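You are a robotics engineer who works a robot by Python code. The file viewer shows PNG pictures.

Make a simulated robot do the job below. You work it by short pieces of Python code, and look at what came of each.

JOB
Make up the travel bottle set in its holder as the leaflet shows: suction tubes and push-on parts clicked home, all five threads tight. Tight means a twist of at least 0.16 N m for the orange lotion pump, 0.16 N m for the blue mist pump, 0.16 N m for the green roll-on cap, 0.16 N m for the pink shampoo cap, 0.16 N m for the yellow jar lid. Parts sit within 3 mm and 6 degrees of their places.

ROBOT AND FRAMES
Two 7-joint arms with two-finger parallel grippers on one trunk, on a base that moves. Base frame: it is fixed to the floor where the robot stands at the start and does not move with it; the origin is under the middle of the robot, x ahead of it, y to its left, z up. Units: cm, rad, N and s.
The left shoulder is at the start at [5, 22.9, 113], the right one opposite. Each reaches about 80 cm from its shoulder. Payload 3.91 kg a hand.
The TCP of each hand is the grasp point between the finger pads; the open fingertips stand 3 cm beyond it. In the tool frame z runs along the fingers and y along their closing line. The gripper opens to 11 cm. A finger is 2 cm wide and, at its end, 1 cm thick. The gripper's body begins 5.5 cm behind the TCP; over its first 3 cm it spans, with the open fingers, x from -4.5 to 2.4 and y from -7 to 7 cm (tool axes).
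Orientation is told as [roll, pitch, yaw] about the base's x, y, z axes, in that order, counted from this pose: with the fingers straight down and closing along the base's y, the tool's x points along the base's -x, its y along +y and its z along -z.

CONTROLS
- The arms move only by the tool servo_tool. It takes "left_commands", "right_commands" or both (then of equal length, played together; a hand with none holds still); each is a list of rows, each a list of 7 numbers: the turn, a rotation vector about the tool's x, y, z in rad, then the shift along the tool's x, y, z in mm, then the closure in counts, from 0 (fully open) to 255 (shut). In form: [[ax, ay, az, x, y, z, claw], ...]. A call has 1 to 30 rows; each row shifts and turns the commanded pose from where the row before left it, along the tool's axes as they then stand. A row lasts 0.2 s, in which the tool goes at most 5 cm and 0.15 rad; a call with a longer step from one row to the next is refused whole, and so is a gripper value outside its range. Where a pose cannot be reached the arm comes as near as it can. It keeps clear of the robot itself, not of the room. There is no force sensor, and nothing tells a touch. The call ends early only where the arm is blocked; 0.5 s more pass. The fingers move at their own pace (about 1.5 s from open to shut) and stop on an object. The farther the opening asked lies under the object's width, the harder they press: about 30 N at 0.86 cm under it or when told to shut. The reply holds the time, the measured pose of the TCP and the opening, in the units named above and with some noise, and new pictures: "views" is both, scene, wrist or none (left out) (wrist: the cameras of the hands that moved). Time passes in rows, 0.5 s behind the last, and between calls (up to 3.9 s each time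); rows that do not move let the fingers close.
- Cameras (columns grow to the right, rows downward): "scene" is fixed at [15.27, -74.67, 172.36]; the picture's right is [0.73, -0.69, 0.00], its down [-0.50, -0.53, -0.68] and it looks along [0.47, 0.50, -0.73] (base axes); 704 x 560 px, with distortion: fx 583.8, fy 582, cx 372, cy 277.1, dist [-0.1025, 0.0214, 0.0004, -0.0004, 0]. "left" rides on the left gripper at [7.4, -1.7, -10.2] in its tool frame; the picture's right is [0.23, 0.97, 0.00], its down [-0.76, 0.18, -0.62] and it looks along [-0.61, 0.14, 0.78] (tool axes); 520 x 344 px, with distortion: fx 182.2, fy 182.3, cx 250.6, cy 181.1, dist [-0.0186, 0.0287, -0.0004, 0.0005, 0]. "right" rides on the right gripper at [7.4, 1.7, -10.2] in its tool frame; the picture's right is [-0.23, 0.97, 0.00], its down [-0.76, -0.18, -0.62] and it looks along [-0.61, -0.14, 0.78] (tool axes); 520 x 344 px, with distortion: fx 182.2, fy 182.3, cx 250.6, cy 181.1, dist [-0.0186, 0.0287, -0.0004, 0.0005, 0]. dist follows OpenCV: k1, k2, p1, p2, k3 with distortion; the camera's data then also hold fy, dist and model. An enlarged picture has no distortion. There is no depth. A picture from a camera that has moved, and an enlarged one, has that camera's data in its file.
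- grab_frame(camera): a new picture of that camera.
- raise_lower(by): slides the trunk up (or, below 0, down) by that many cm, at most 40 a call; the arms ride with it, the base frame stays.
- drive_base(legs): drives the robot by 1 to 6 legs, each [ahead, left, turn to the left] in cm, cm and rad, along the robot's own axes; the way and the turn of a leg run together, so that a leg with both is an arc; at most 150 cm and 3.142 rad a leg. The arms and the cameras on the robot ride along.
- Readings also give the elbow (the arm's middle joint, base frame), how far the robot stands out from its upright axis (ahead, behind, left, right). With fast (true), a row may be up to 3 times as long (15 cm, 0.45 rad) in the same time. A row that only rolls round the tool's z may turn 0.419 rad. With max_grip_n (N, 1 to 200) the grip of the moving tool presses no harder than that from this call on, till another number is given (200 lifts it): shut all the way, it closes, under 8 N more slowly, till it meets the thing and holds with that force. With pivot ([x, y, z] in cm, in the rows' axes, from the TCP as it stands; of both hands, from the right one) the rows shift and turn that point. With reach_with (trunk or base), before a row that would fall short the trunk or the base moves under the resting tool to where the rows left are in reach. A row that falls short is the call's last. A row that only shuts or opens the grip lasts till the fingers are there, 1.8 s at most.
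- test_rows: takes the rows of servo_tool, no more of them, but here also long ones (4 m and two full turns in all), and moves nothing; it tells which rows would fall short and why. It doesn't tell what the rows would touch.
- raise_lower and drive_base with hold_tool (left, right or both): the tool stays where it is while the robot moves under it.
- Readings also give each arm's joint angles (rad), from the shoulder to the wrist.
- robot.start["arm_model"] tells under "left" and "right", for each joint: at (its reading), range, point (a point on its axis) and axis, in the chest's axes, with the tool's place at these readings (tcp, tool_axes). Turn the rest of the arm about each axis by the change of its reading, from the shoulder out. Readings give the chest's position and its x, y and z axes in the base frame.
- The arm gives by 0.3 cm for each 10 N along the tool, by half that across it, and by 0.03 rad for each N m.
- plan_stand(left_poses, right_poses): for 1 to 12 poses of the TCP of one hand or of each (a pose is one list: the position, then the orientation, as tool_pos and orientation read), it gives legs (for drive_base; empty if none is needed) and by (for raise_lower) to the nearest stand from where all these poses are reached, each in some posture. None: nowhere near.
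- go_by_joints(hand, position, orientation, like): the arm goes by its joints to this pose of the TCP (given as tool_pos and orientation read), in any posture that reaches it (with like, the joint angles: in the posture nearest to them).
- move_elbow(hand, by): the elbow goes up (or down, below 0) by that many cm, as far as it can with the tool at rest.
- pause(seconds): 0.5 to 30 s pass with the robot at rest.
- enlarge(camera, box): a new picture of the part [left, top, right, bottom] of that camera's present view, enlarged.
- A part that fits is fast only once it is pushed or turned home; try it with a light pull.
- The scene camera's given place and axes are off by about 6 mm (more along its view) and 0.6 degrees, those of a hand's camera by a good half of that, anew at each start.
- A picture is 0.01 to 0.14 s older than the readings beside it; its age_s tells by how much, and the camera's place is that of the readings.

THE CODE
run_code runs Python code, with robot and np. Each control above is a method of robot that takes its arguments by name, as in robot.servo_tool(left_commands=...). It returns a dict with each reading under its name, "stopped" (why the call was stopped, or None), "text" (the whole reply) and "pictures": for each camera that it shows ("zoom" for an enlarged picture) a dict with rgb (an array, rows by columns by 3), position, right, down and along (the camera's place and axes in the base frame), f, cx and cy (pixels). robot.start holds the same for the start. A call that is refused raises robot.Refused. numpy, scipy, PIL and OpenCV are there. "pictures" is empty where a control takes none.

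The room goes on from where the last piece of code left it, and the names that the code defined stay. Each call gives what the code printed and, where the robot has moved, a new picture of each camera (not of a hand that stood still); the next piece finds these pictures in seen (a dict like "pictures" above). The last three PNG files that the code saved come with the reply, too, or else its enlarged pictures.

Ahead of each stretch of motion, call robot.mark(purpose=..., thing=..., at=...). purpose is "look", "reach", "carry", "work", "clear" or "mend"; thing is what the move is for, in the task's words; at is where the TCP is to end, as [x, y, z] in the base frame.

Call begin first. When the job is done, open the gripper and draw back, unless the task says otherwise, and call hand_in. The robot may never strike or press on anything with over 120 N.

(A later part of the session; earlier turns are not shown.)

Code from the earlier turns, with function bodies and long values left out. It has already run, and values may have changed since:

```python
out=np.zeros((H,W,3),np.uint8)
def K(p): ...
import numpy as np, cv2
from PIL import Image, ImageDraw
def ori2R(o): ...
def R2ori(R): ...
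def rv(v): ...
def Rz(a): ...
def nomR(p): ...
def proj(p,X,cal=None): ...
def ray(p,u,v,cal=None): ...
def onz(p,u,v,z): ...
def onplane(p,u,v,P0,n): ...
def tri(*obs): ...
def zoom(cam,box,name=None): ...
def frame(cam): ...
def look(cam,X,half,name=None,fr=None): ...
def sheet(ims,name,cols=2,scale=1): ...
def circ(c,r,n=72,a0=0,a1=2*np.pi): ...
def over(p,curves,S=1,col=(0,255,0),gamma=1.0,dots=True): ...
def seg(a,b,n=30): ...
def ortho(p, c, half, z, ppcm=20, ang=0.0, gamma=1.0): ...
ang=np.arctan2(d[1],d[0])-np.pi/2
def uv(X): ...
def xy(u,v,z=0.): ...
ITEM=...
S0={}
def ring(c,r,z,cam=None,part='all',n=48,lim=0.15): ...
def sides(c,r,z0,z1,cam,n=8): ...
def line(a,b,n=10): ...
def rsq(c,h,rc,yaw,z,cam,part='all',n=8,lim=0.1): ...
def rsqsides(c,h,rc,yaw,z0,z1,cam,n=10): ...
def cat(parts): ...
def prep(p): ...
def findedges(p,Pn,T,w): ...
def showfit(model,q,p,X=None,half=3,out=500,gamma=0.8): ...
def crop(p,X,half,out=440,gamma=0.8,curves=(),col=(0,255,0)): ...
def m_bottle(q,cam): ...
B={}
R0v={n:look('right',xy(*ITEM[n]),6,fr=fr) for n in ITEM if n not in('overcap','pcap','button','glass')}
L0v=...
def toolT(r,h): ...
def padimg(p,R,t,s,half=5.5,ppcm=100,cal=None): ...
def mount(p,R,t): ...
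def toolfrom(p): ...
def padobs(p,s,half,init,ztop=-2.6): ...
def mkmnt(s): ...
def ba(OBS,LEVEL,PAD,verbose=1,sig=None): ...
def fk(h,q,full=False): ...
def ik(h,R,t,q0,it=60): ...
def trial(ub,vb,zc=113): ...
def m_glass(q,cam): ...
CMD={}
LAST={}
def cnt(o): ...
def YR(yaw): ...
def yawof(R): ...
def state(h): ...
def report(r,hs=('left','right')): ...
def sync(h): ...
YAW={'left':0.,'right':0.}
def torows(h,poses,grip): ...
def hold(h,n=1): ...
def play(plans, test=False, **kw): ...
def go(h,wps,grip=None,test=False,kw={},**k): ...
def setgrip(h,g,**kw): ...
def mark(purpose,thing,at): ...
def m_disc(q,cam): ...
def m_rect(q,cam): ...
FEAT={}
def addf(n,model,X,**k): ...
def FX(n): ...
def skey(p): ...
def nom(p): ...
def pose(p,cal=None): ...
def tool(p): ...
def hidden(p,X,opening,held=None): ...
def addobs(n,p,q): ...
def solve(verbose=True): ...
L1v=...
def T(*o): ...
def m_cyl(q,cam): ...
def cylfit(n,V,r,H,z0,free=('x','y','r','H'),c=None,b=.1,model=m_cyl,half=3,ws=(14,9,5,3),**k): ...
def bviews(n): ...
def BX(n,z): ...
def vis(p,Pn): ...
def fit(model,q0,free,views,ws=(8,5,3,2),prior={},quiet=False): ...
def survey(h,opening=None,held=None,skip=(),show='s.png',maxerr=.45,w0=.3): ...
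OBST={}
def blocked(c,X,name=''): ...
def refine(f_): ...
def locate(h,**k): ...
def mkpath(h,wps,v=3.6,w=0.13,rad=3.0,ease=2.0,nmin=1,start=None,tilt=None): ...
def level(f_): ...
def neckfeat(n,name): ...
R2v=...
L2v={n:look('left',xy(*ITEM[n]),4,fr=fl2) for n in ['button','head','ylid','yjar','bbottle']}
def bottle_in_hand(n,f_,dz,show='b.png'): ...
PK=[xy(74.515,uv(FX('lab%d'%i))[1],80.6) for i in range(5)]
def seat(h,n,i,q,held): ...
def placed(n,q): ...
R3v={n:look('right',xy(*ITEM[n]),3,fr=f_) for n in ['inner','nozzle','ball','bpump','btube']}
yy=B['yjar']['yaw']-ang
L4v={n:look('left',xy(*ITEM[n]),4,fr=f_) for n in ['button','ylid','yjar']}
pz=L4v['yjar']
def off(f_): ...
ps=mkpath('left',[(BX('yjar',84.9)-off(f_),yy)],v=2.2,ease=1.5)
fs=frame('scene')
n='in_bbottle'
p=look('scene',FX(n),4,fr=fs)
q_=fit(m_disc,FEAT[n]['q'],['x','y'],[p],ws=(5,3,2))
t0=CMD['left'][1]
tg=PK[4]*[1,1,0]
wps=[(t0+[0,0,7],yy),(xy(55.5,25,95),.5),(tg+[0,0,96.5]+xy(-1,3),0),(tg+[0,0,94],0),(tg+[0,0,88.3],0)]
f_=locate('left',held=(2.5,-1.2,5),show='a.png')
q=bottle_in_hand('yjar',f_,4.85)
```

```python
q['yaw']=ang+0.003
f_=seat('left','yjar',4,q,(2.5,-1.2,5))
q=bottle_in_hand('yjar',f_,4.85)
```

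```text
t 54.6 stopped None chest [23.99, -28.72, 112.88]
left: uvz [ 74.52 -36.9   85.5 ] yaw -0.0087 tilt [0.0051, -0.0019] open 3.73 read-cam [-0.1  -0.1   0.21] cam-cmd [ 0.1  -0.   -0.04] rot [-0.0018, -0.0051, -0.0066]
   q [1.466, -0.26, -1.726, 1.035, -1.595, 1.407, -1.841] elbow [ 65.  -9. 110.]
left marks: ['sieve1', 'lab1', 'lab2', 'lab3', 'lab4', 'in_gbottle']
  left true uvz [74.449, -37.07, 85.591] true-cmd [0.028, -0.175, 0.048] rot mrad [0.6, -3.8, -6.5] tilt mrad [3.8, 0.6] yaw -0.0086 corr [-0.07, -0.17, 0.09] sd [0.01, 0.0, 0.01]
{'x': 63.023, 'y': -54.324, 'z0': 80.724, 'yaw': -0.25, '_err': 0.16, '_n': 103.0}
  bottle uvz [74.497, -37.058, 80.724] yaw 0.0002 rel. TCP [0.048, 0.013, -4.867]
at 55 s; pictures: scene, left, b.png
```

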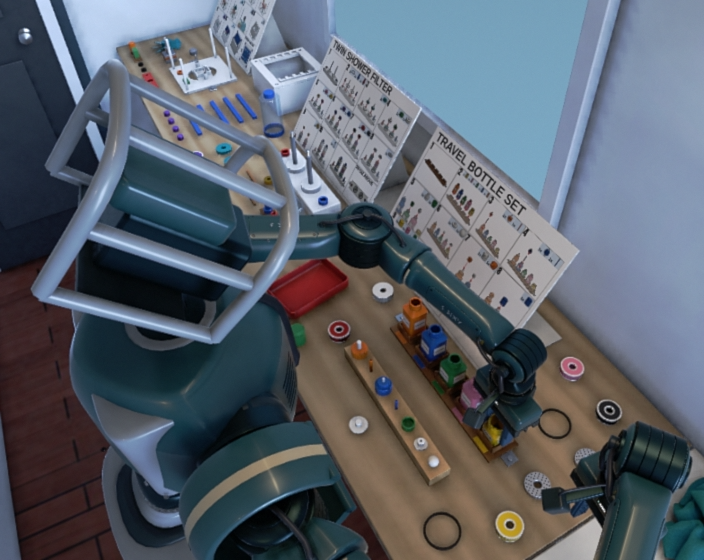

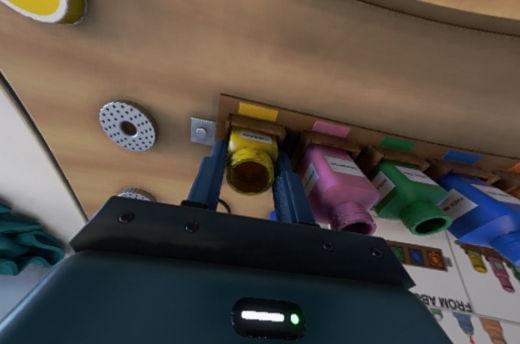

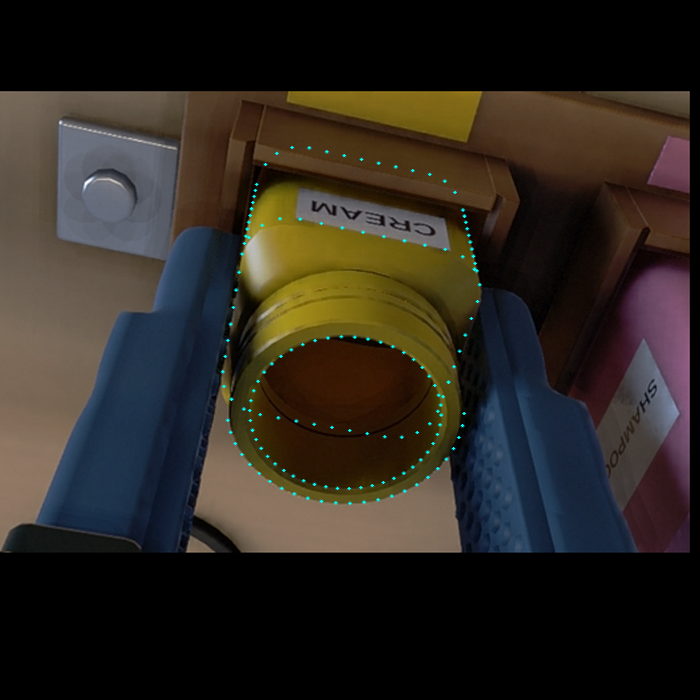

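```python
q.update(z0=80.72,x=PK[4][0],y=PK[4][1]);placed('yjar',q)
solve(False)
def cutl(x0,y0,x1,y1,s=5): return cv2.resize(out[y0:y1,x0:x1],None,fx=s,fy=s/1.075,interpolation=cv2.INTER_CUBIC)
def gam(im,g=.75): return (255*(im/255.)**g).astype(np.uint8)
sheet([gam(cutl(1110,145,1310,240,4)),gam(cutl(1545,145,1745,240,4)),gam(cutl(250,555,450,650,4)),gam(cutl(675,555,875,650,4)),gam(cutl(1110,555,1310,650,4)),gam(cutl(135,965,445,1060,2.58))],'a.png',2)
Image.fromarray(gam(cutl(470,1010,1070,1345,2.8))).save('b.png')
sheet([gam(cutl(980,690,1320,970,2.4)),gam(cutl(1340,690,1680,970,2.4)),gam(cutl(25,700,365,970,2.4)),gam(cutl(490,690,830,900,2.4))],'c.png',2)
```

```text
rms 0.55 {'w': 0.989, 'zt': 2.805, 'dh': 0.039}
scene [ 0.559   0.101  -0.1508 -0.0021 -0.0081  0.0057] sd [0.1207 0.164  0.1766 0.0008 0.001  0.0007]
left [ 0.0713 -0.0415 -0.2652  0.0012 -0.0034 -0.0018] sd [0.0158 0.1319 0.1659 0.0012 0.0009 0.0008]
right [ 0.1344 -0.0924  0.0881 -0.0017  0.0018 -0.0002] sd [0.0152 0.1318 0.1648 0.0012 0.0009 0.0008]
left [ 59.58  24.07 100.58] 3 [ 0.0872  0.001  -0.001  -0.0003 -0.0003  0.002 ]
left [59.37 24.09 95.19] 2 [-0.0236  0.0707  0.0676 -0.0001 -0.0001 -0.0002]
left [ 55.49 -54.22  98.39] 9 [-0.0866 -0.0985 -0.0309 -0.0014 -0.0002  0.0001]
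left [ 55.44 -53.93  95.67] 6 [-0.0874 -0.1002  0.094   0.0015  0.0011 -0.0004]
at 55 s; pictures: a.png, b.png, c.png
```

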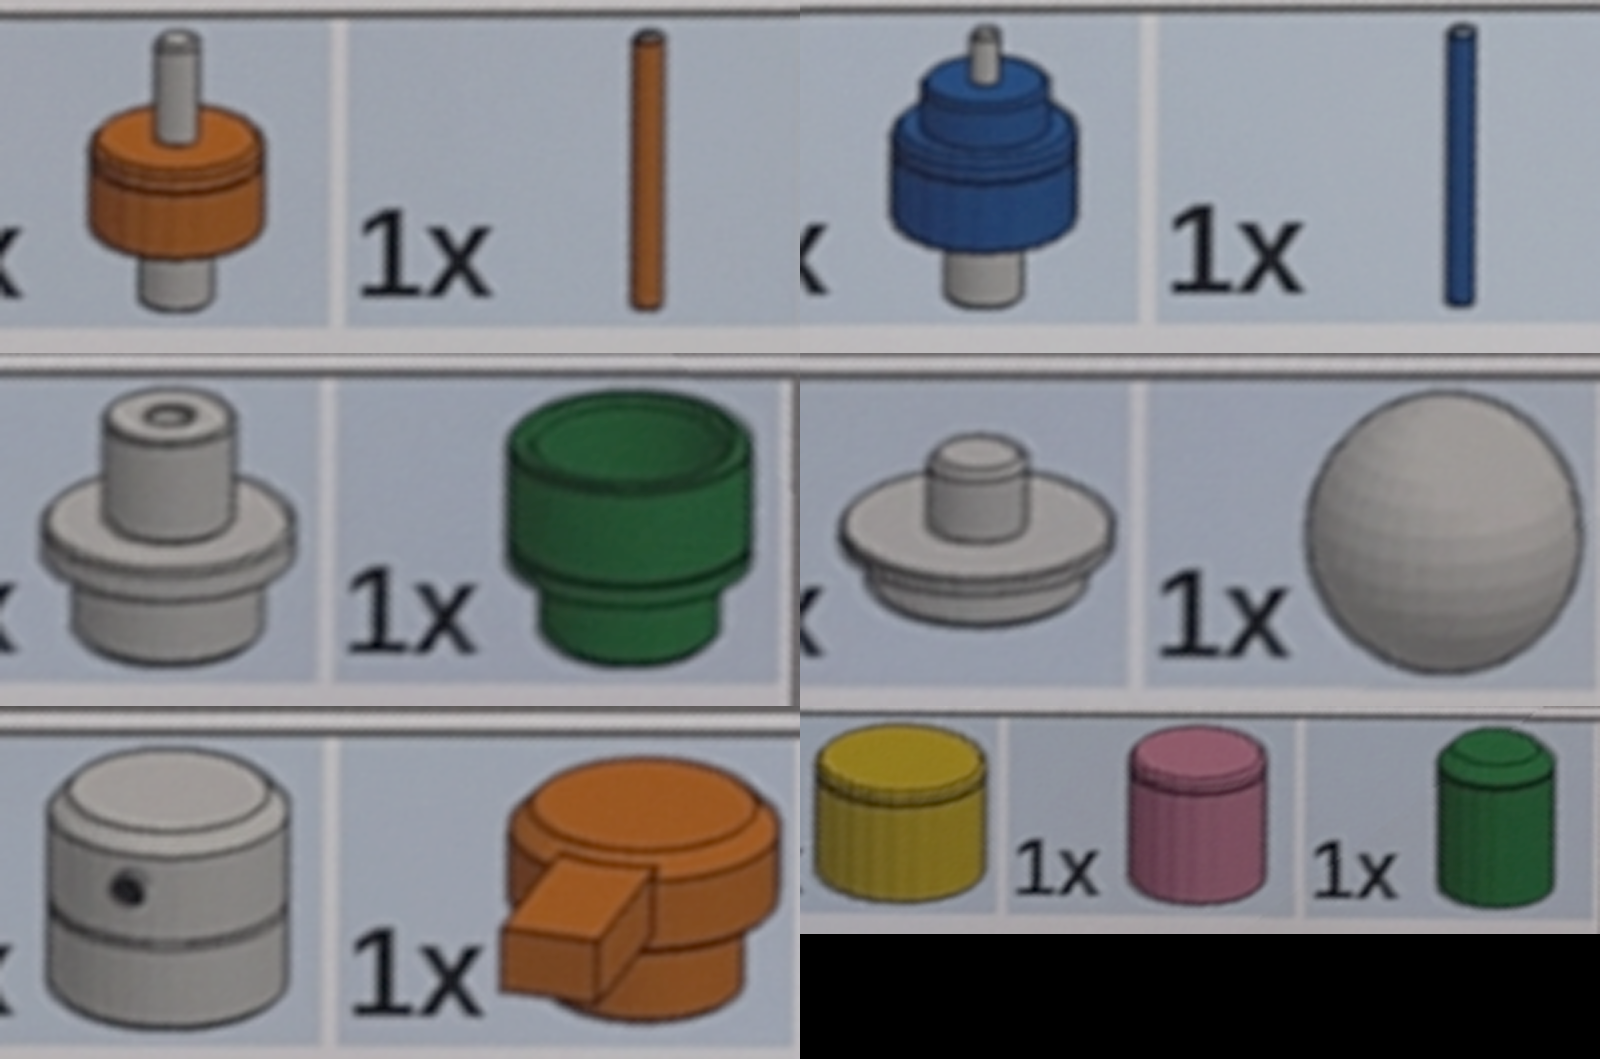

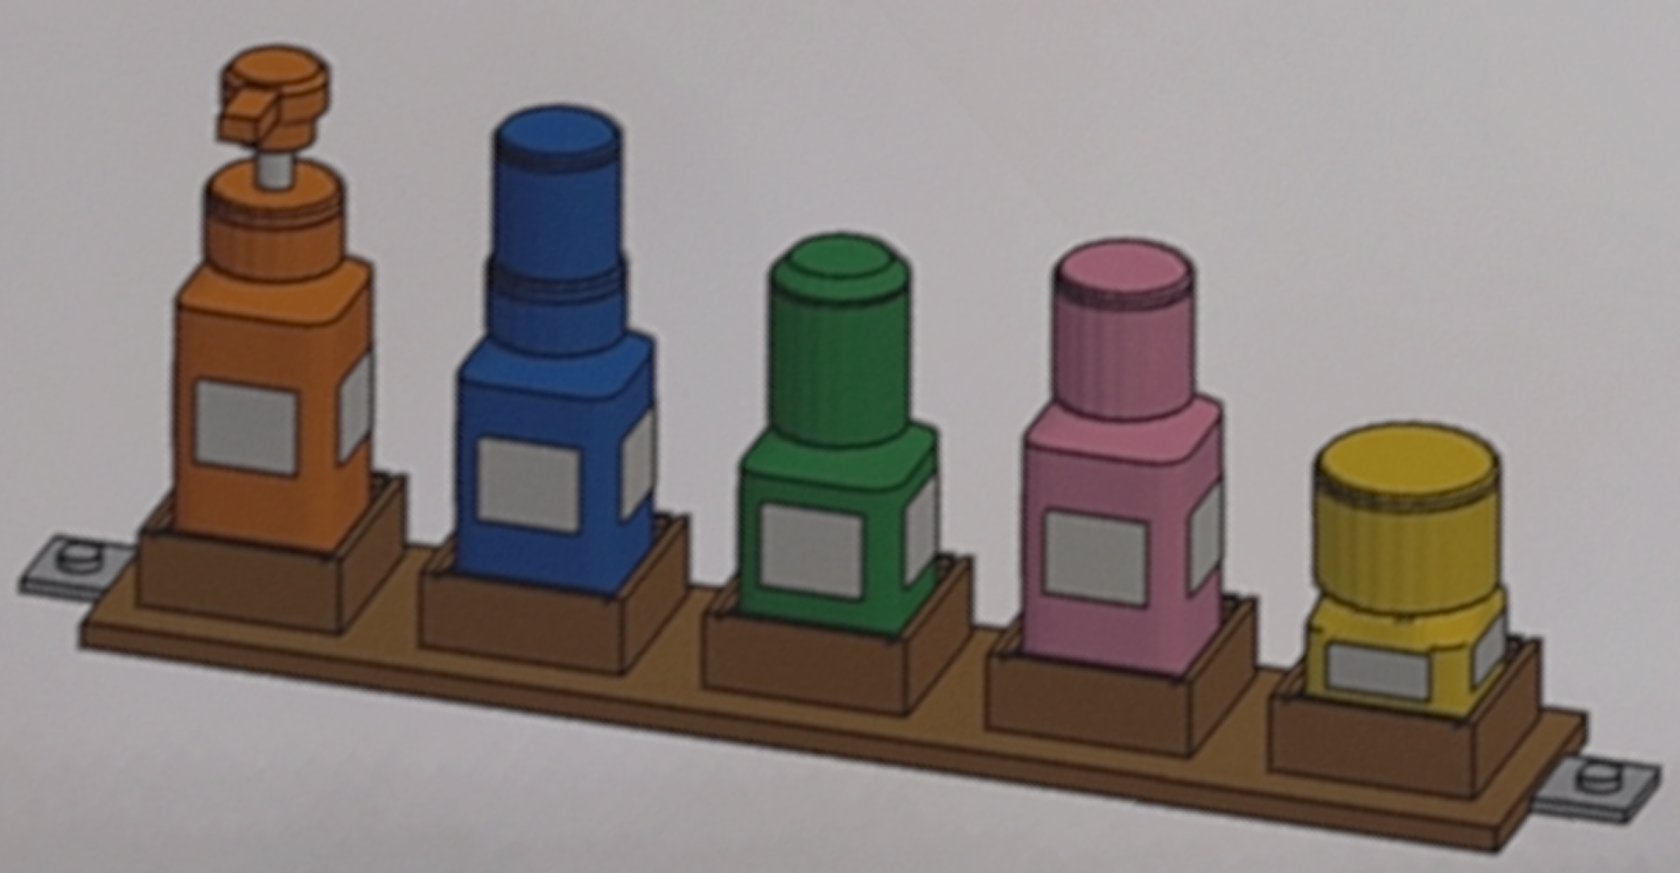

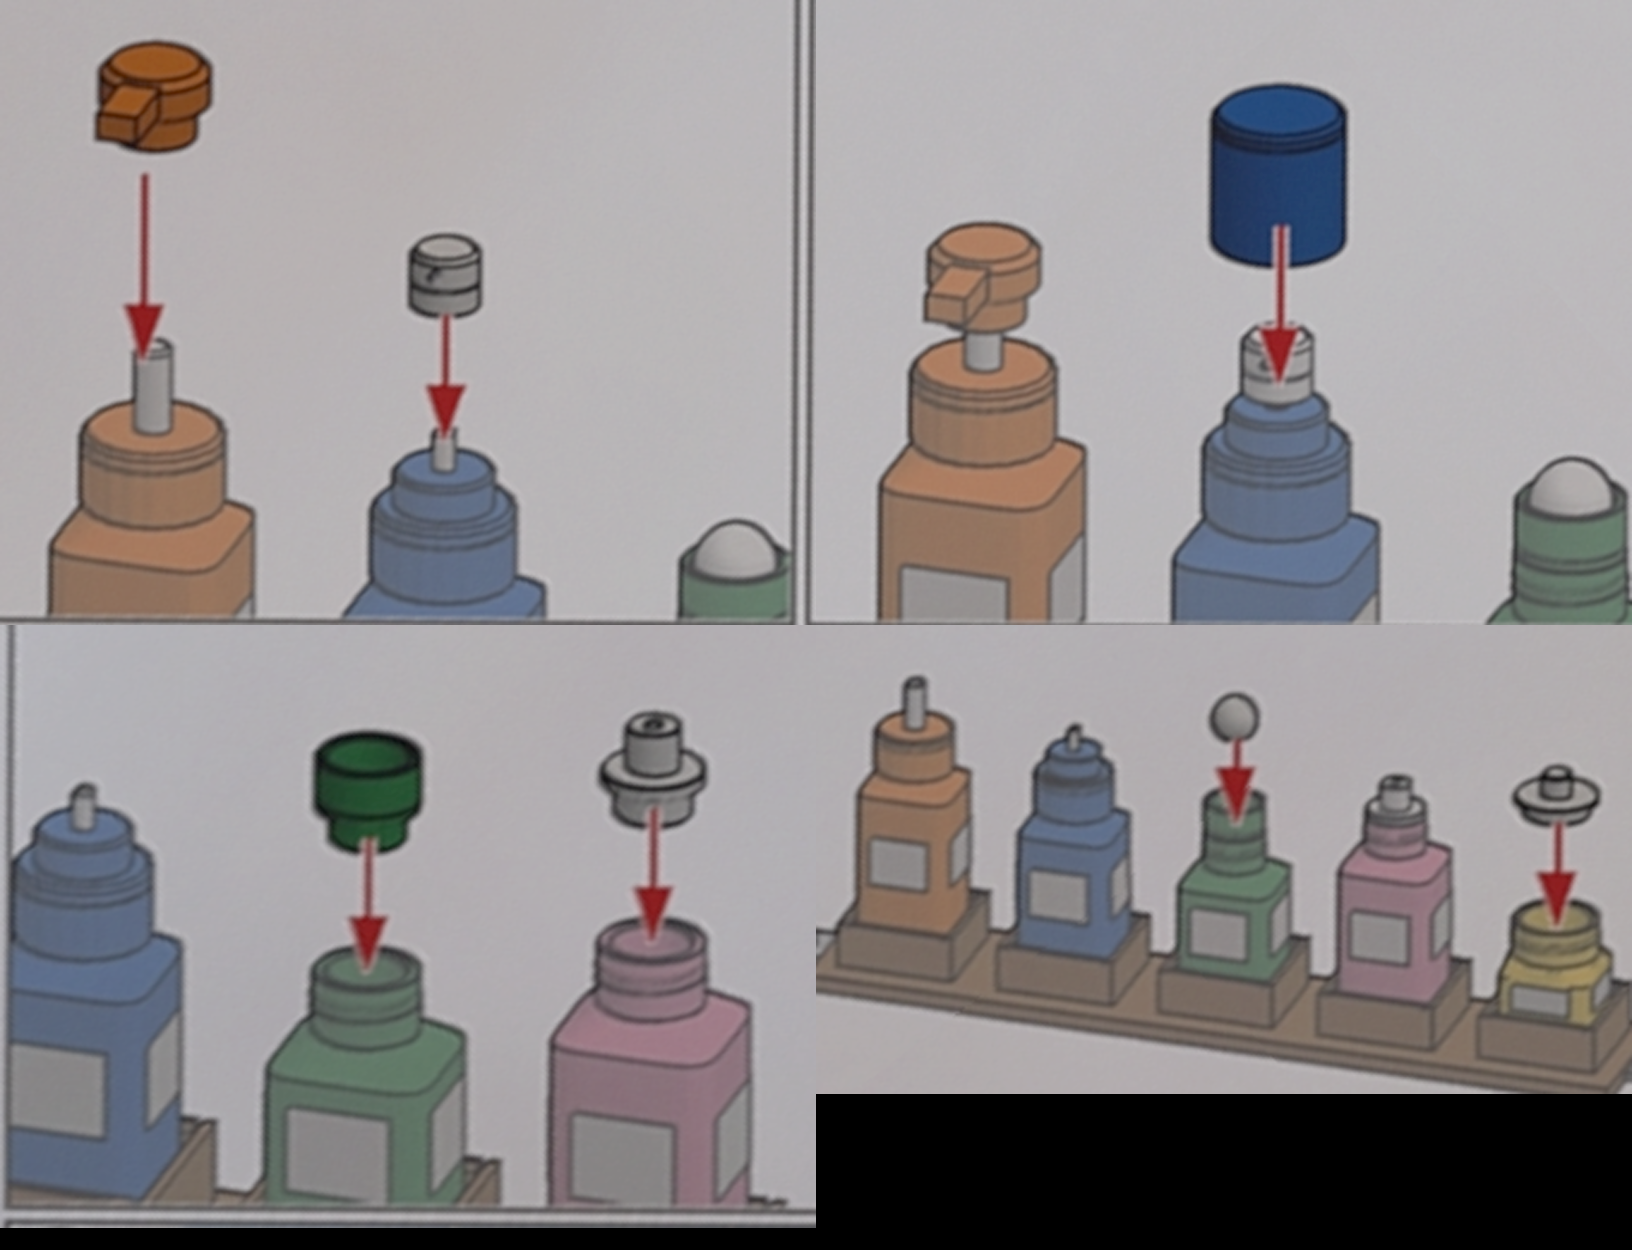

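```python
for n in ['lab0','lab4','redsp','otube','btube','nozzle','in_obottle','in_bbottle','in_gbottle','in_pbottle']: print(n,uv(FX(n)).round(3).tolist())
def m_opump(q,cam):
    c=(q['x'],q['y']);z0=q['z0'];H=q['H'];r=q['r']
    return [ring(c,r,z0,cam,'near',lim=.3,n=90),sides(c,r,z0+.2,z0+H-.3,cam),ring(c,r-q['b'],z0+H,cam,'near',lim=.2,n=90),
      sides(c,q['rs'],z0+H+.3,z0+q['Hs']-.25,cam,n=14),ring(c,q['rs'],z0+H,cam,'near',lim=.3,n=30),ring(c,q['rs']-.03,z0+q['Hs']-.05,cam,'far',lim=.3,n=40)]
c=xy(62,-11.34)
V=[S0['opump'],R0v['opump'],R2v['opump'],L1v['opump']]
OP=fit(m_opump,dict(x=c[0],y=c[1],z0=82.75,H=1.65,r=1.54,b=.08,rs=.4,Hs=3.65),['x','y','z0','H','r','rs','Hs'],V,ws=(8,5,3,2));print(uv([OP['x'],OP['y'],OP['z0']]))
sheet([showfit(m_opump,OP,p,half=2.8,out=450) for p in V[:3]],'b.png',3)
t0=CMD['left'][1]
mark('clear','yellow jar',t0+[0,0,8])
r=setgrip('left',cnt(4.8))
mark('reach','orange lotion pump',[OP['x'],OP['y'],85.8])
c=np.array([OP['x'],OP['y'],0])
ps=mkpath('left',[(t0*[1,1,0]+[0,0,95.5],0),(c+[0,0,95.5],np.pi/2),(c+[0,0,89.5],np.pi/2)],rad=[2,4])
r=play({'left':(ps,cnt(4.8))})
f_=locate('left',show='a.png')
```

```text
lab0 [71.49, -10.597, 80.651]
lab4 [71.508, -37.038, 80.651]
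redsp [61.522, -3.484, 81.63]
otube [61.936, -15.804, 86.11]
btube [61.934, -24.794, 85.332]
nozzle [61.947, -32.83, 84.098]
in_obottle [74.429, -10.525, 89.535]
in_bbottle [74.507, -17.248, 88.753]
in_gbottle [74.466, -23.768, 87.556]
in_pbottle [74.515, -30.415, 89.158]
{'x': 57.217, 'y': -26.27, 'z0': 82.838, 'H': 1.424, 'r': 1.534, 'rs': 0.402, 'Hs': 3.575, '_err': 0.334, '_n': 524.0}
[ 61.94 -11.31  82.84]
t 55.1 stopped None chest [24.01, -28.73, 112.87]
left: uvz [ 74.44 -37.01  85.37] yaw -0.0086 tilt [0.0036, -0.0005] open 4.74 read-cam [-0.03  0.02  0.11] cam-cmd [ 0.02 -0.12 -0.18] rot [-0.0005, -0.0036, -0.0065]
   q [1.463, -0.26, -1.728, 1.035, -1.597, 1.405, -1.841] elbow [ 65.  -9. 110.]
t 59.1 stopped None chest [24.06, -28.69, 112.66]
left: uvz [ 62.12 -11.1   89.3 ] yaw 1.5675 tilt [0.0025, -0.0012] open 4.74 read-cam [-0.11 -0.18  0.09] cam-cmd [ 0.18  0.21 -0.2 ] rot [-0.0012, -0.0025, -0.0033]
   q [1.621, 0.658, -1.787, 2.265, -1.662, 1.4, 0.04] elbow [ 61.  18. 114.]
left marks: ['redsp', 'lab0', 'lab1', 'otube', 'in_obottle']
  left true uvz [62.139, -11.309, 89.364] true-cmd [0.203, 0.0, -0.136] rot mrad [-1.5, -1.1, -3.5] tilt mrad [1.1, -1.5] yaw 1.5673 corr [0.02, -0.21, 0.07] sd [0.01, 0.0, 0.01]
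at 59 s; pictures: scene, left, b.png, a.png
```

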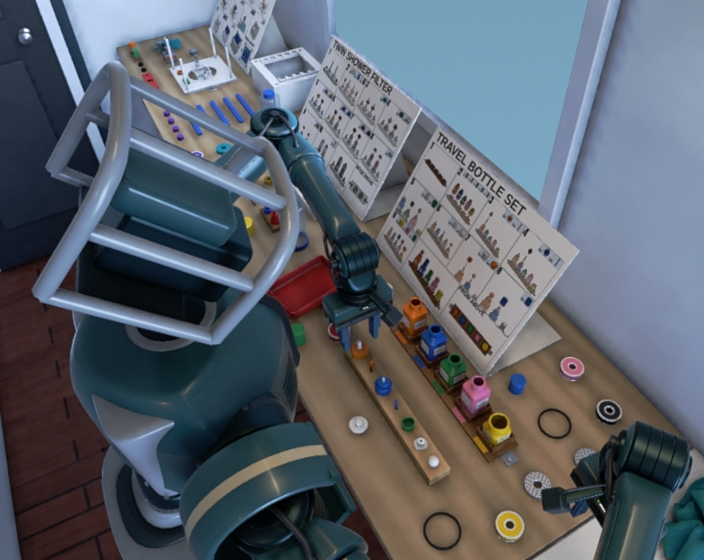

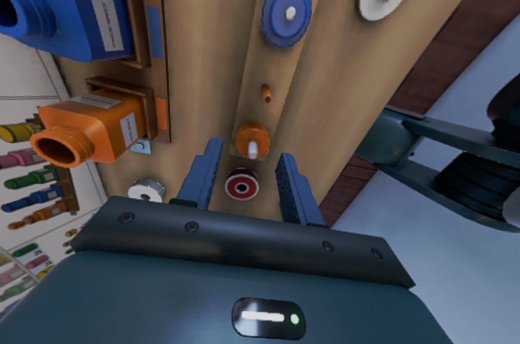

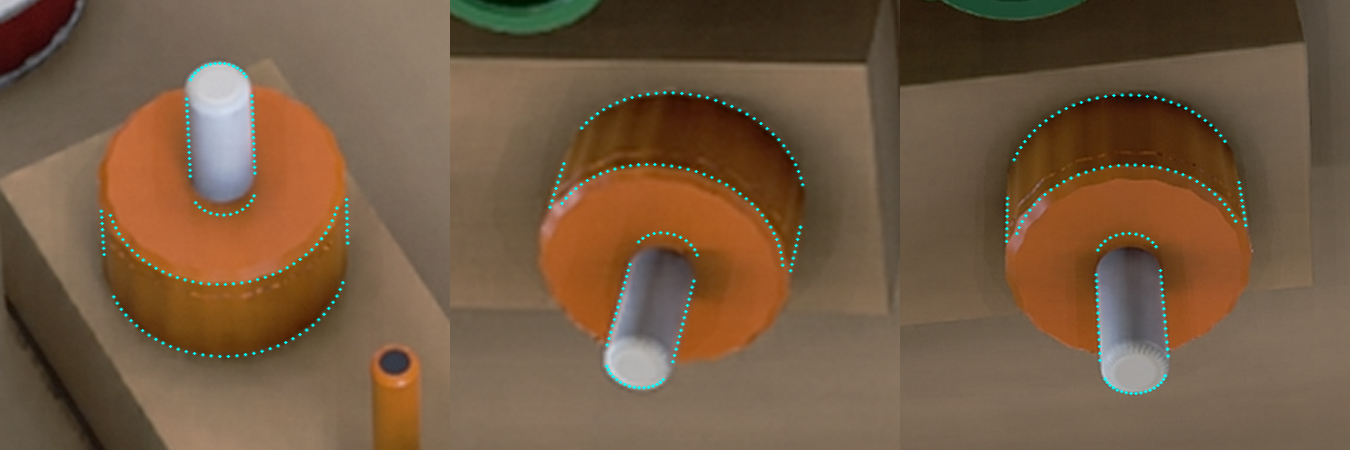

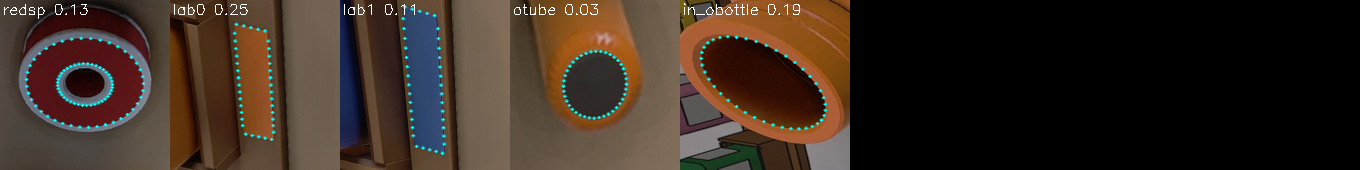

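```python
fs=frame('scene')
FEAT['in_yjar']['q']['r1']=1.39
for n in('in_yjar',):
    p=look('scene',FX(n),4,fr=fs);nom(p);q_=fit(m_disc,FEAT[n]['q'],['x','y'],[p],ws=(5,3,2));addobs(n,p,q_);print(uv([q_['x'],q_['y'],q_['z']]))
solve(False)
def tilted(model):
    def m(q,cam):
        Rt=rv([q.get('tx',0),q.get('ty',0),0]);o=np.array([q['x'],q['y'],q['z0']])
        return [((Pn-o)@Rt.T+o,T@Rt.T,k) for Pn,T,k in model(q,o+Rt.T@(cam-o))]
    return m
def m_opump0(q,cam):
    c=(q['x'],q['y']);z0=q['z0'];H=q['H'];r=q['r']
    return [ring(c,r,z0,cam,'near',lim=.3,n=90),sides(c,r,z0+.2,z0+H-.3,cam),ring(c,r-q['b'],z0+H,cam,'near',lim=.2,n=90),ring(c,r-.02,z0+H-.1,cam,'far',lim=.2,n=60),
      sides(c,q['rs'],z0+H+.3,z0+q['Hs']-.25,cam,n=14),ring(c,q['rs'],z0+H,cam,'near',lim=.3,n=30),ring(c,q['rs']-.03,z0+q['Hs']-.05,cam,'far',lim=.3,n=40)]
m_opump=tilted(m_opump0)
def m_bpump0(q,cam):
    c=(q['x'],q['y']);z0=q['z0'];H=q['H'];r=q['r']
    return [ring(c,r,z0,cam,'near',lim=.3,n=90),sides(c,r,z0+.2,z0+H-.3,cam),ring(c,r-q['b'],z0+H,cam,'near',lim=.2,n=90),
      ring(c,q['rb'],z0+H,cam,'near',lim=.3,n=50),ring(c,q['rb']-.03,z0+q['Hb']-.04,cam,'far',lim=.3,n=50),
      sides(c,q['rs'],z0+q['Hb']+.1,z0+q['Hs']-.15,cam,n=10),ring(c,q['rs'],z0+q['Hb'],cam,'near',lim=.3,n=30),ring(c,q['rs']-.03,z0+q['Hs']-.05,cam,'far',lim=.3,n=30)]
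m_bpump=tilted(m_bpump0)
L5v={n:look('left',xy(*ITEM[n]),3,fr=f_) for n in ['opump','bpump','otube']}
V=[S0['opump'],R2v['opump'],L5v['opump'],L1v['opump']]
OP=fit(m_opump,dict(OP,H=1.63,b=.13,tx=0,ty=0),['x','y','z0','H','r','rs','Hs','b'],V,ws=(5,3,2,2));print(uv([OP['x'],OP['y'],OP['z0']]))
ims=[showfit(m_opump,OP,p,half=2.6,out=500) for p in V[:3]]
c=xy(61.94,-20.3);V=[S0['bpump'],R3v['bpump'],L5v['bpump'],L1v['bpump']]
BP=fit(m_bpump,dict(x=c[0],y=c[1],z0=OP['z0'],H=OP['H'],r=OP['r'],b=OP['b'],rb=1.07,Hb=2.42,rs=.25,Hs=3.3,tx=0,ty=0),['x','y','z0','rb','Hb','rs','Hs'],V,ws=(6,4,3,2));print(uv([BP['x'],BP['y'],BP['z0']]))
ims+=[showfit(m_bpump,BP,p,half=2.6,out=500) for p in V[:3]]
sheet(ims,'b.png',3)
print(uv(tool(f_)[1]),uv(off(f_)),uv(FX('otube')))
```

```text
{'x': 63.021, 'y': -54.303, '_err': 0.098, '_n': 40.0}
[ 74.49 -37.04  85.81]
rms 0.55 {'w': 0.992, 'zt': 2.847, 'dh': 0.06}
scene [ 0.519   0.1146 -0.1346 -0.002  -0.008   0.0057] sd [0.115  0.1621 0.1762 0.0008 0.0009 0.0007]
left [ 0.0717 -0.0599 -0.2922  0.0011 -0.0033 -0.0017] sd [0.0152 0.1327 0.1664 0.0009 0.0009 0.0008]
right [ 0.1355 -0.1118  0.0655 -0.0018  0.0018 -0.0001] sd [0.015  0.1329 0.1653 0.0011 0.0009 0.0008]
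left [59.37 24.09 95.19] 2 [-0.0227  0.083   0.0714 -0.0001 -0.0001 -0.0001]
left [ 55.49 -54.22  98.39] 9 [-0.0809 -0.0816 -0.0358 -0.0015 -0.0002  0.0002]
left [ 55.44 -53.93  95.67] 6 [-0.0814 -0.0837  0.0897  0.0014  0.0011 -0.0004]
left [ 57.25 -33.69  99.51] 5 [-0.0553 -0.1674  0.0617 -0.      0.0009 -0.0002]
{'x': 57.193, 'y': -26.255, 'z0': 82.872, 'H': 1.669, 'r': 1.547, 'b': 0.12, 'rs': 0.4, 'Hs': 3.561, '_err': 0.321, '_n': 663.0}
[ 61.91 -11.3   82.87]
{'x': 54.967, 'y': -34.983, 'z0': 82.89, 'rb': 1.099, 'Hb': 2.456, 'rs': 0.248, 'Hs': 3.401, '_err': 0.36, '_n': 539.0}
[ 61.91 -20.31  82.89]
[ 62.1  -11.27  89.36] [ 0.17  0.04 -0.14] [ 61.91 -15.8   86.12]
at 59 s; pictures: b.png
```

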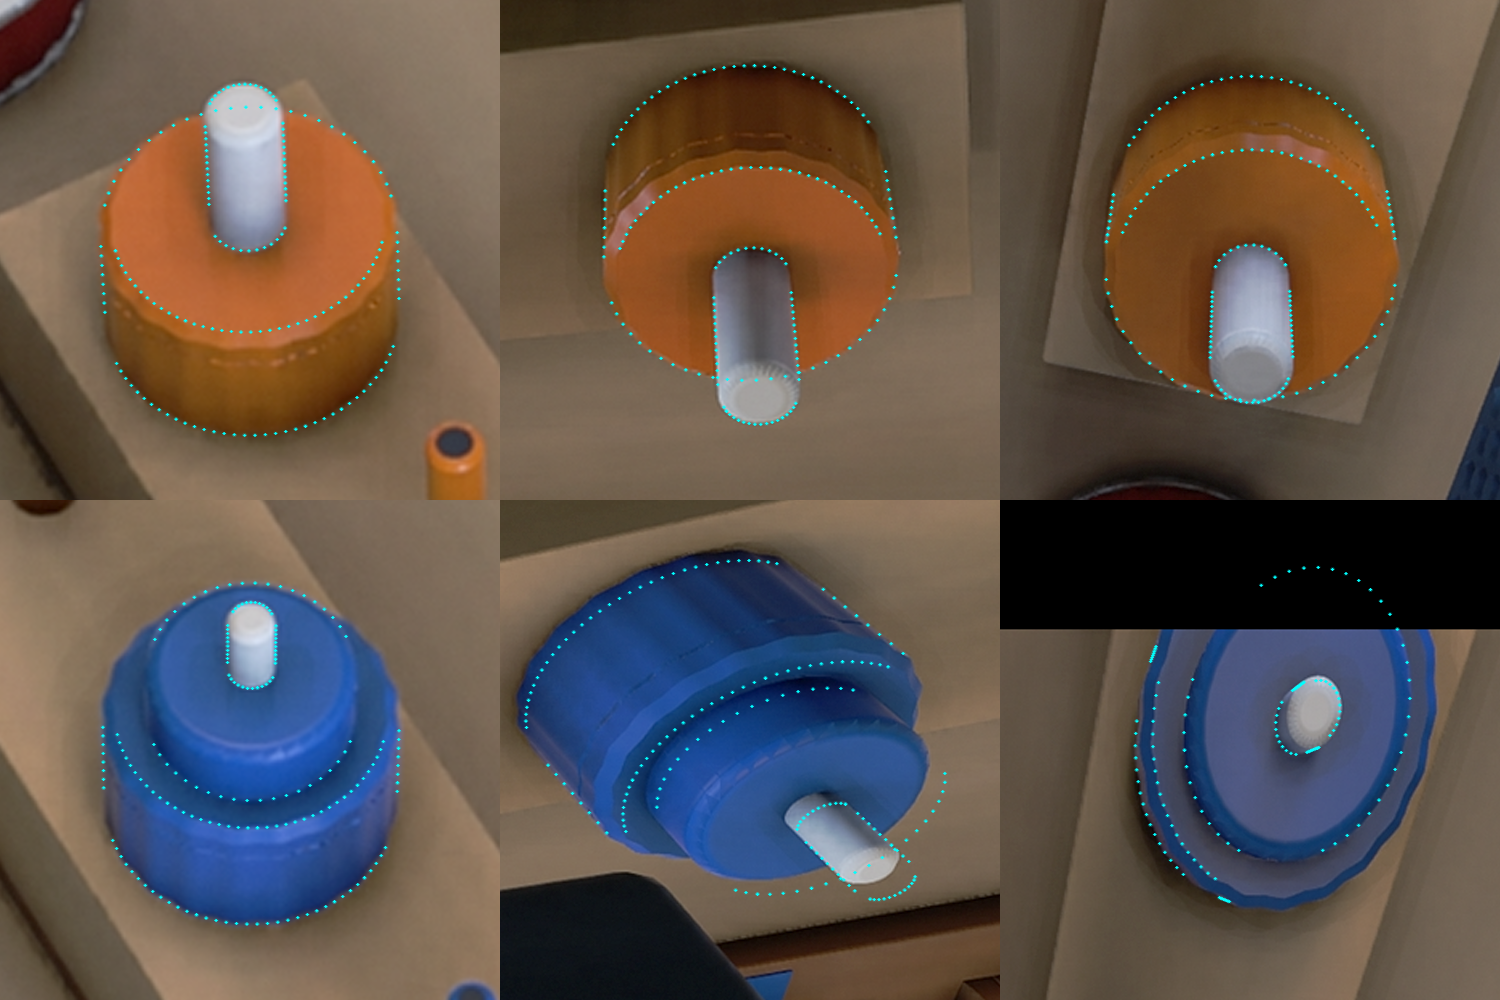

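```python
R,t=tool(f_);o=LAST['r']['left_opening']/2
p=look('scene',t+R@[0,0,1.5],4,fr=fs);nom(p)
cs=[]
for s in(-1,1):
    for yy_ in (o+.06,o+1.0):
        cs+=[seg(t+R@[-1,s*yy_,2.85],t+R@[1,s*yy_,2.85],25)]
    cs+=[seg(t+R@[x,s*(o+.06),0],t+R@[x,s*(o+.06),2.85],25) for x in(-1,1)]+[seg(t+R@[1,s*(o+.06),2.85],t+R@[1,s*(o+1),2.85],12)]
c=crop(p,t+R@[0,0,1.5],4,1100,gamma=.6)
im=c['show']
for cc in cs:
    for u,v in proj(c,cc): cv2.circle(im,(int(u),int(v)),1,(255,255,0),-1)
Image.fromarray(im).save('a.png')
```

```text
at 59 s; pictures: a.png
```

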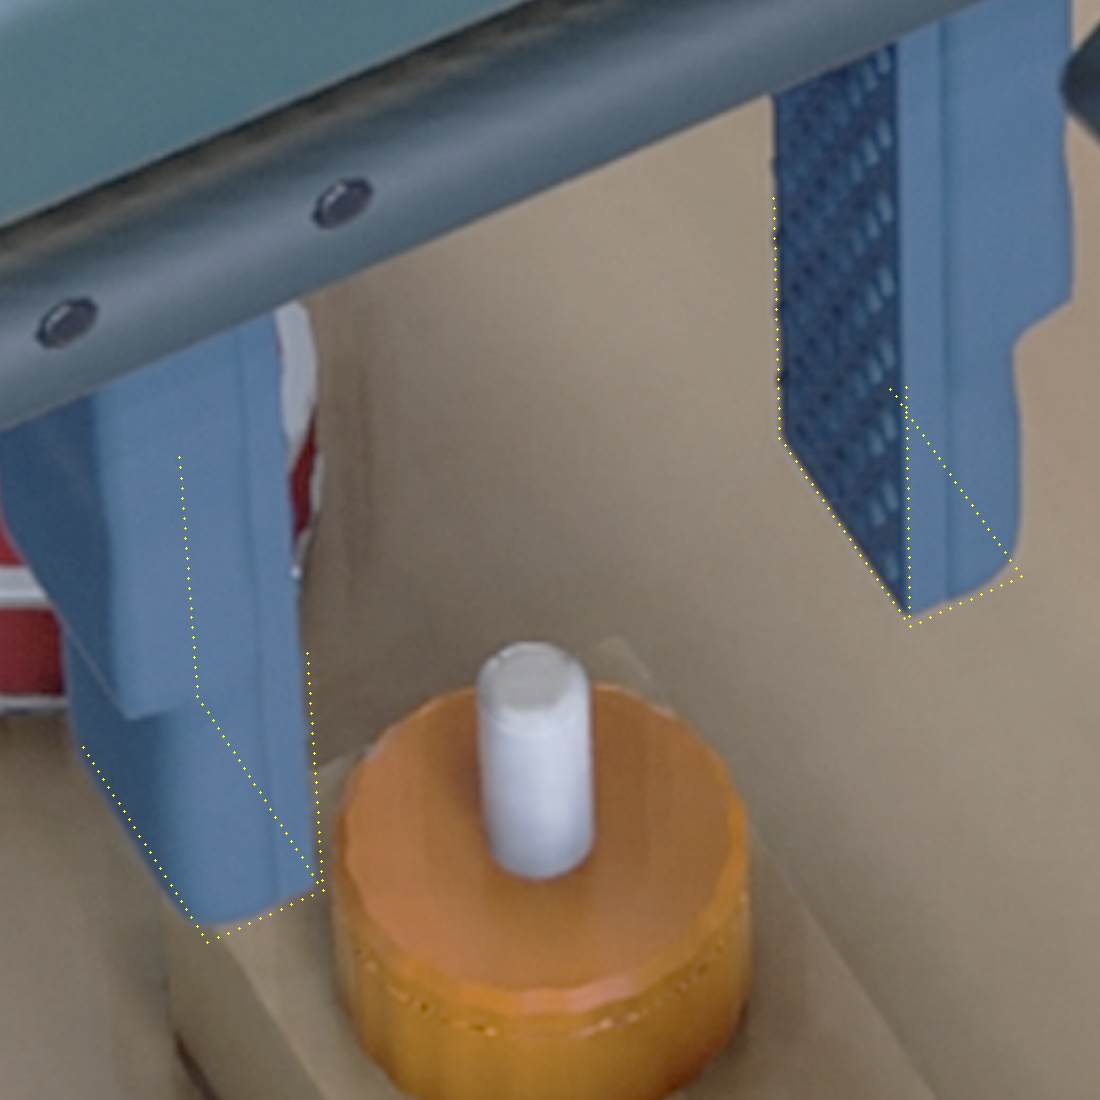

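```python
ZT=2.8
def clean(q): return {k:v for k,v in q.items() if k[0]!='_'}
def inhand(model,q0,f_,dz,width,free=('x','y','z0'),extra=(),show='b.png',half=3,ws=(8,5,3,2),xy0=None,prior={}):
    h=f_['cam'];R,t=tool(f_);b=clean(q0);c=t+R@[0,0,dz] if xy0 is None else xy0
    b.update(x=c[0],y=c[1],z0=c[2])
    mid=c+[0,0,b.get('Hs',b.get('H',1))/2]
    pz=look(h,mid,half,fr=f_);pz['hide']=(width,None);nom(pz)
    q=fit(model,b,list(free),[pz]+list(extra),ws=ws,prior=prior)
    X=np.array([q['x'],q['y'],q['z0']]);q['_rel']=R.T@(X-t);q['_X']=X;q['_p']=pz
    print('  part uvz',uv(X).round(3).tolist(),'in tool',q['_rel'].round(3).tolist())
    if show: sheet([showfit(model,q,p,X=mid,half=half,out=650) for p in [pz]+list(extra)],show,2)
    return q
mark('reach','orange lotion pump',[OP['x'],OP['y'],85.92])
ps=mkpath('left',[(np.array([OP['x'],OP['y'],85.92])-off(f_),None)],v=1.8,ease=1.5)
r=play({'left':(ps+[ps[-1]]*2,[cnt(4.4)]*(len(ps)+1)+[255])})
f_=locate('left',held=(1.7,-.7,3.1),show='a.png')
q=inhand(m_opump,OP,f_,3.05,3.05)
```

```text
t 61.0 stopped None chest [24.06, -28.69, 112.66]
left: uvz [ 61.85 -11.29  85.82] yaw 1.5669 tilt [0.0019, -0.0034] open 3.04 read-cam [ 0.07 -0.06  0.13] cam-cmd [ 0.11  0.05 -0.24] rot [-0.0034, -0.0019, -0.0039]
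   q [1.548, 0.644, -1.841, 2.244, -1.768, 1.358, 0.052] elbow [ 62.  18. 112.]
left marks: ['lab0', 'lab1']
  left true uvz [61.923, -11.318, 85.903] true-cmd [0.184, 0.018, -0.158] rot mrad [-3.0, -2.2, -4.8] tilt mrad [2.2, -3.0] yaw 1.5660 corr [0.07, -0.03, 0.08] sd [0.01, 0.01, 0.02]
{'x': 57.215, 'y': -26.234, 'z0': 82.859, '_err': 0.273, '_n': 130.0}
  part uvz [61.925, -11.275, 82.859] in tool [-0.052, 0.005, 3.044]
at 61 s; pictures: scene, left, a.png, b.png
```

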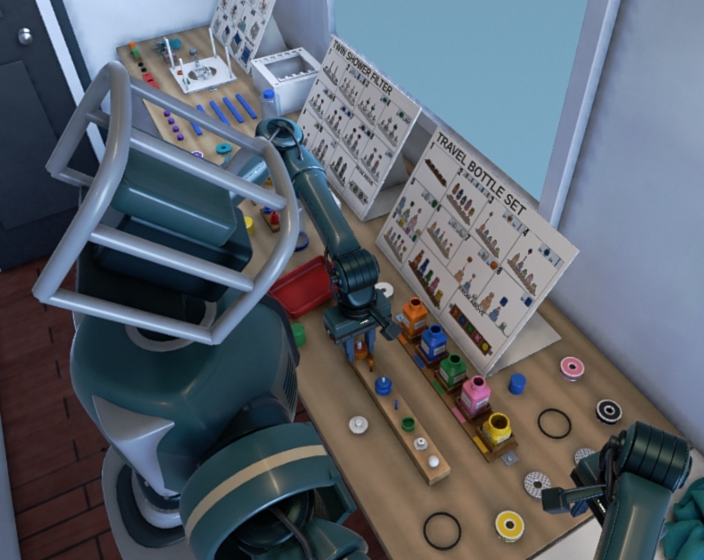

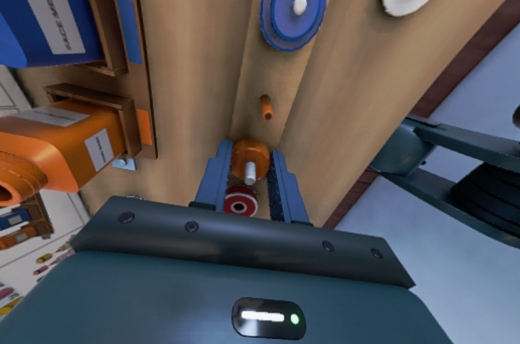

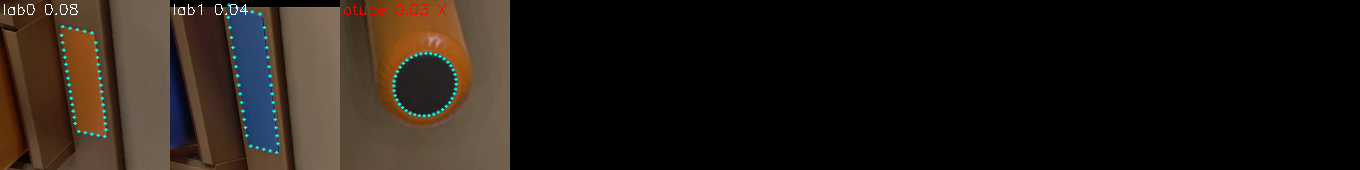

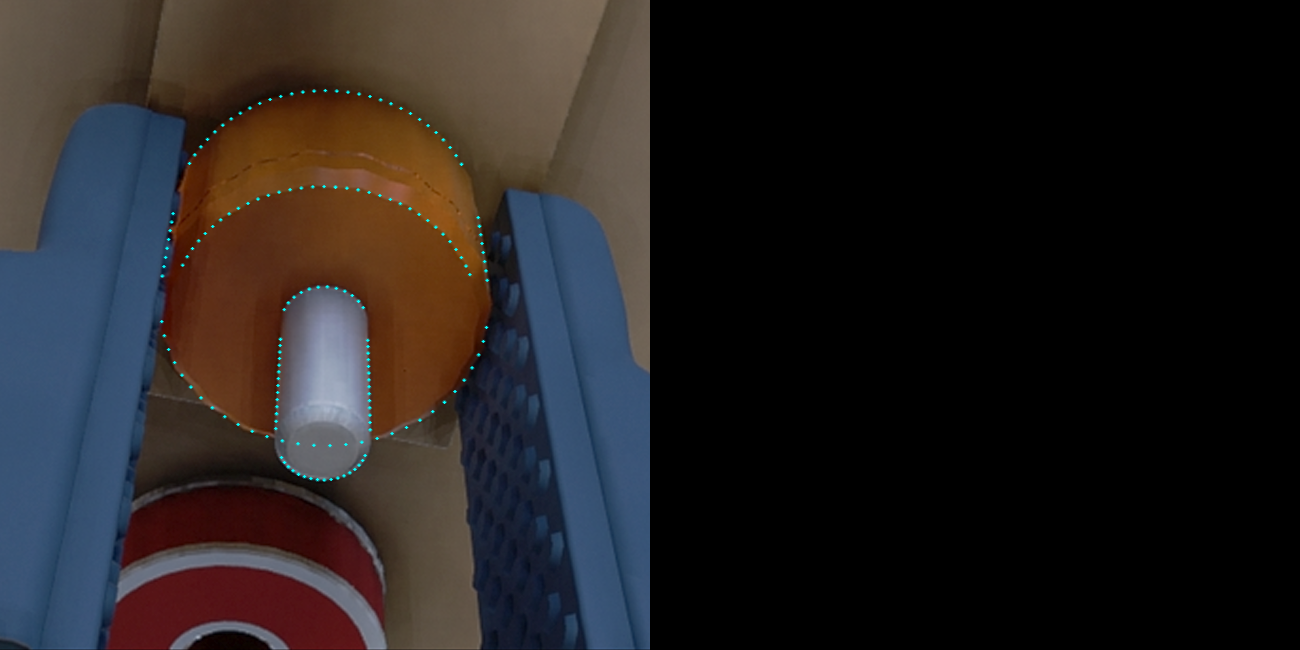

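```python
rel=q['_rel'];OTB=FX('otube').copy();FEAT['otube']['gone']=True
def aim(f_,rel,X,yaw=None):
    # commanded TCP that puts the held point rel at X
    h=f_['cam'];R=tool(f_)[0]
    if yaw is not None: R=Rz(yaw-YAW[h])@R
    return np.array(X)-R@rel-off(f_)
tg=aim(f_,rel,OTB+[0,0,2.1]);t0=CMD['left'][1]
mark('carry','orange lotion pump',tg)
r=go('left',[(np.r_[t0[:2],tg[2]+1.0],None),(tg+[0,0,1.0],None),(tg,None)],v=2,rad=[1.2,.6],ease=1.5)
f_=locate('left',held=(1.7,-.7,3.1),show='a.png')
fs=frame('scene');ps_=look('scene',OTB+[0,0,2],4,fr=fs);nom(ps_);ps_['tool']=f_
def vis(p,Pn):
    if 'tool' in p:
        R,t=tool(p['tool']);op=p['tool']['hide'][0];c=pose(p)[1];d=c-Pn;d/=np.linalg.norm(d,axis=1)[:,None]
        Q=((Pn[:,None]+np.linspace(0,25,250)[None,:,None]*d[:,None])-t)@R;x,y,z=Q[...,0],np.abs(Q[...,1]),Q[...,2]
        return ~(((x<2.7)&(x>-4.6)&(y<7.4)&(z<-5.2)&(z>-13))|((np.abs(x)<1.1)&(y>op/2-.03)&(y<op/2+np.where(z>.4,1.15,1.9))&(z<2.9)&(z>-5.5))).any(1)
    return ~hidden(p,Pn,*p['hide']) if 'hide' in p else np.ones(len(Pn),bool)
q=inhand(m_opump,OP,f_,3.05,3.05,show=None)
q=inhand(m_opump,OP,f_,3.05,3.05,extra=[ps_],free=('x','y','z0','tx','ty'),half=4)
print('tube',uv(OTB))
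```

```text
t 63.1 stopped None chest [24.07, -28.54, 113.2]
left: uvz [ 61.62 -15.69  91.29] yaw 1.5656 tilt [0.0024, -0.0014] open 3.04 read-cam [ 0.03 -0.19  0.  ] cam-cmd [-0.1   0.17 -0.14] rot [-0.0014, -0.0024, -0.0052]
   q [1.634, 0.492, -1.731, 2.201, -1.606, 1.429, 0.136] elbow [ 64.  14. 115.]
left marks: ['lab0', 'lab1', 'btube', 'in_bbottle']
  left true uvz [61.758, -15.861, 91.337] true-cmd [0.036, -0.001, -0.086] rot mrad [-1.7, -1.6, -5.4] tilt mrad [1.6, -1.7] yaw 1.5654 corr [0.14, -0.18, 0.05] sd [0.01, 0.01, 0.02]
{'x': 55.932, 'y': -30.586, 'z0': 88.278, '_err': 0.306, '_n': 128.0}
  part uvz [61.757, -15.81, 88.278] in tool [-0.056, 0.006, 3.059]
{'x': 55.932, 'y': -30.607, 'z0': 88.322, 'tx': -0.001, 'ty': -0.0, '_err': 0.295, '_n': 257.0}
  part uvz [61.763, -15.83, 88.322] in tool [-0.036, -0.0, 3.015]
tube [ 61.91 -15.8   86.12]
at 63 s; pictures: scene, left, a.png, b.png
```

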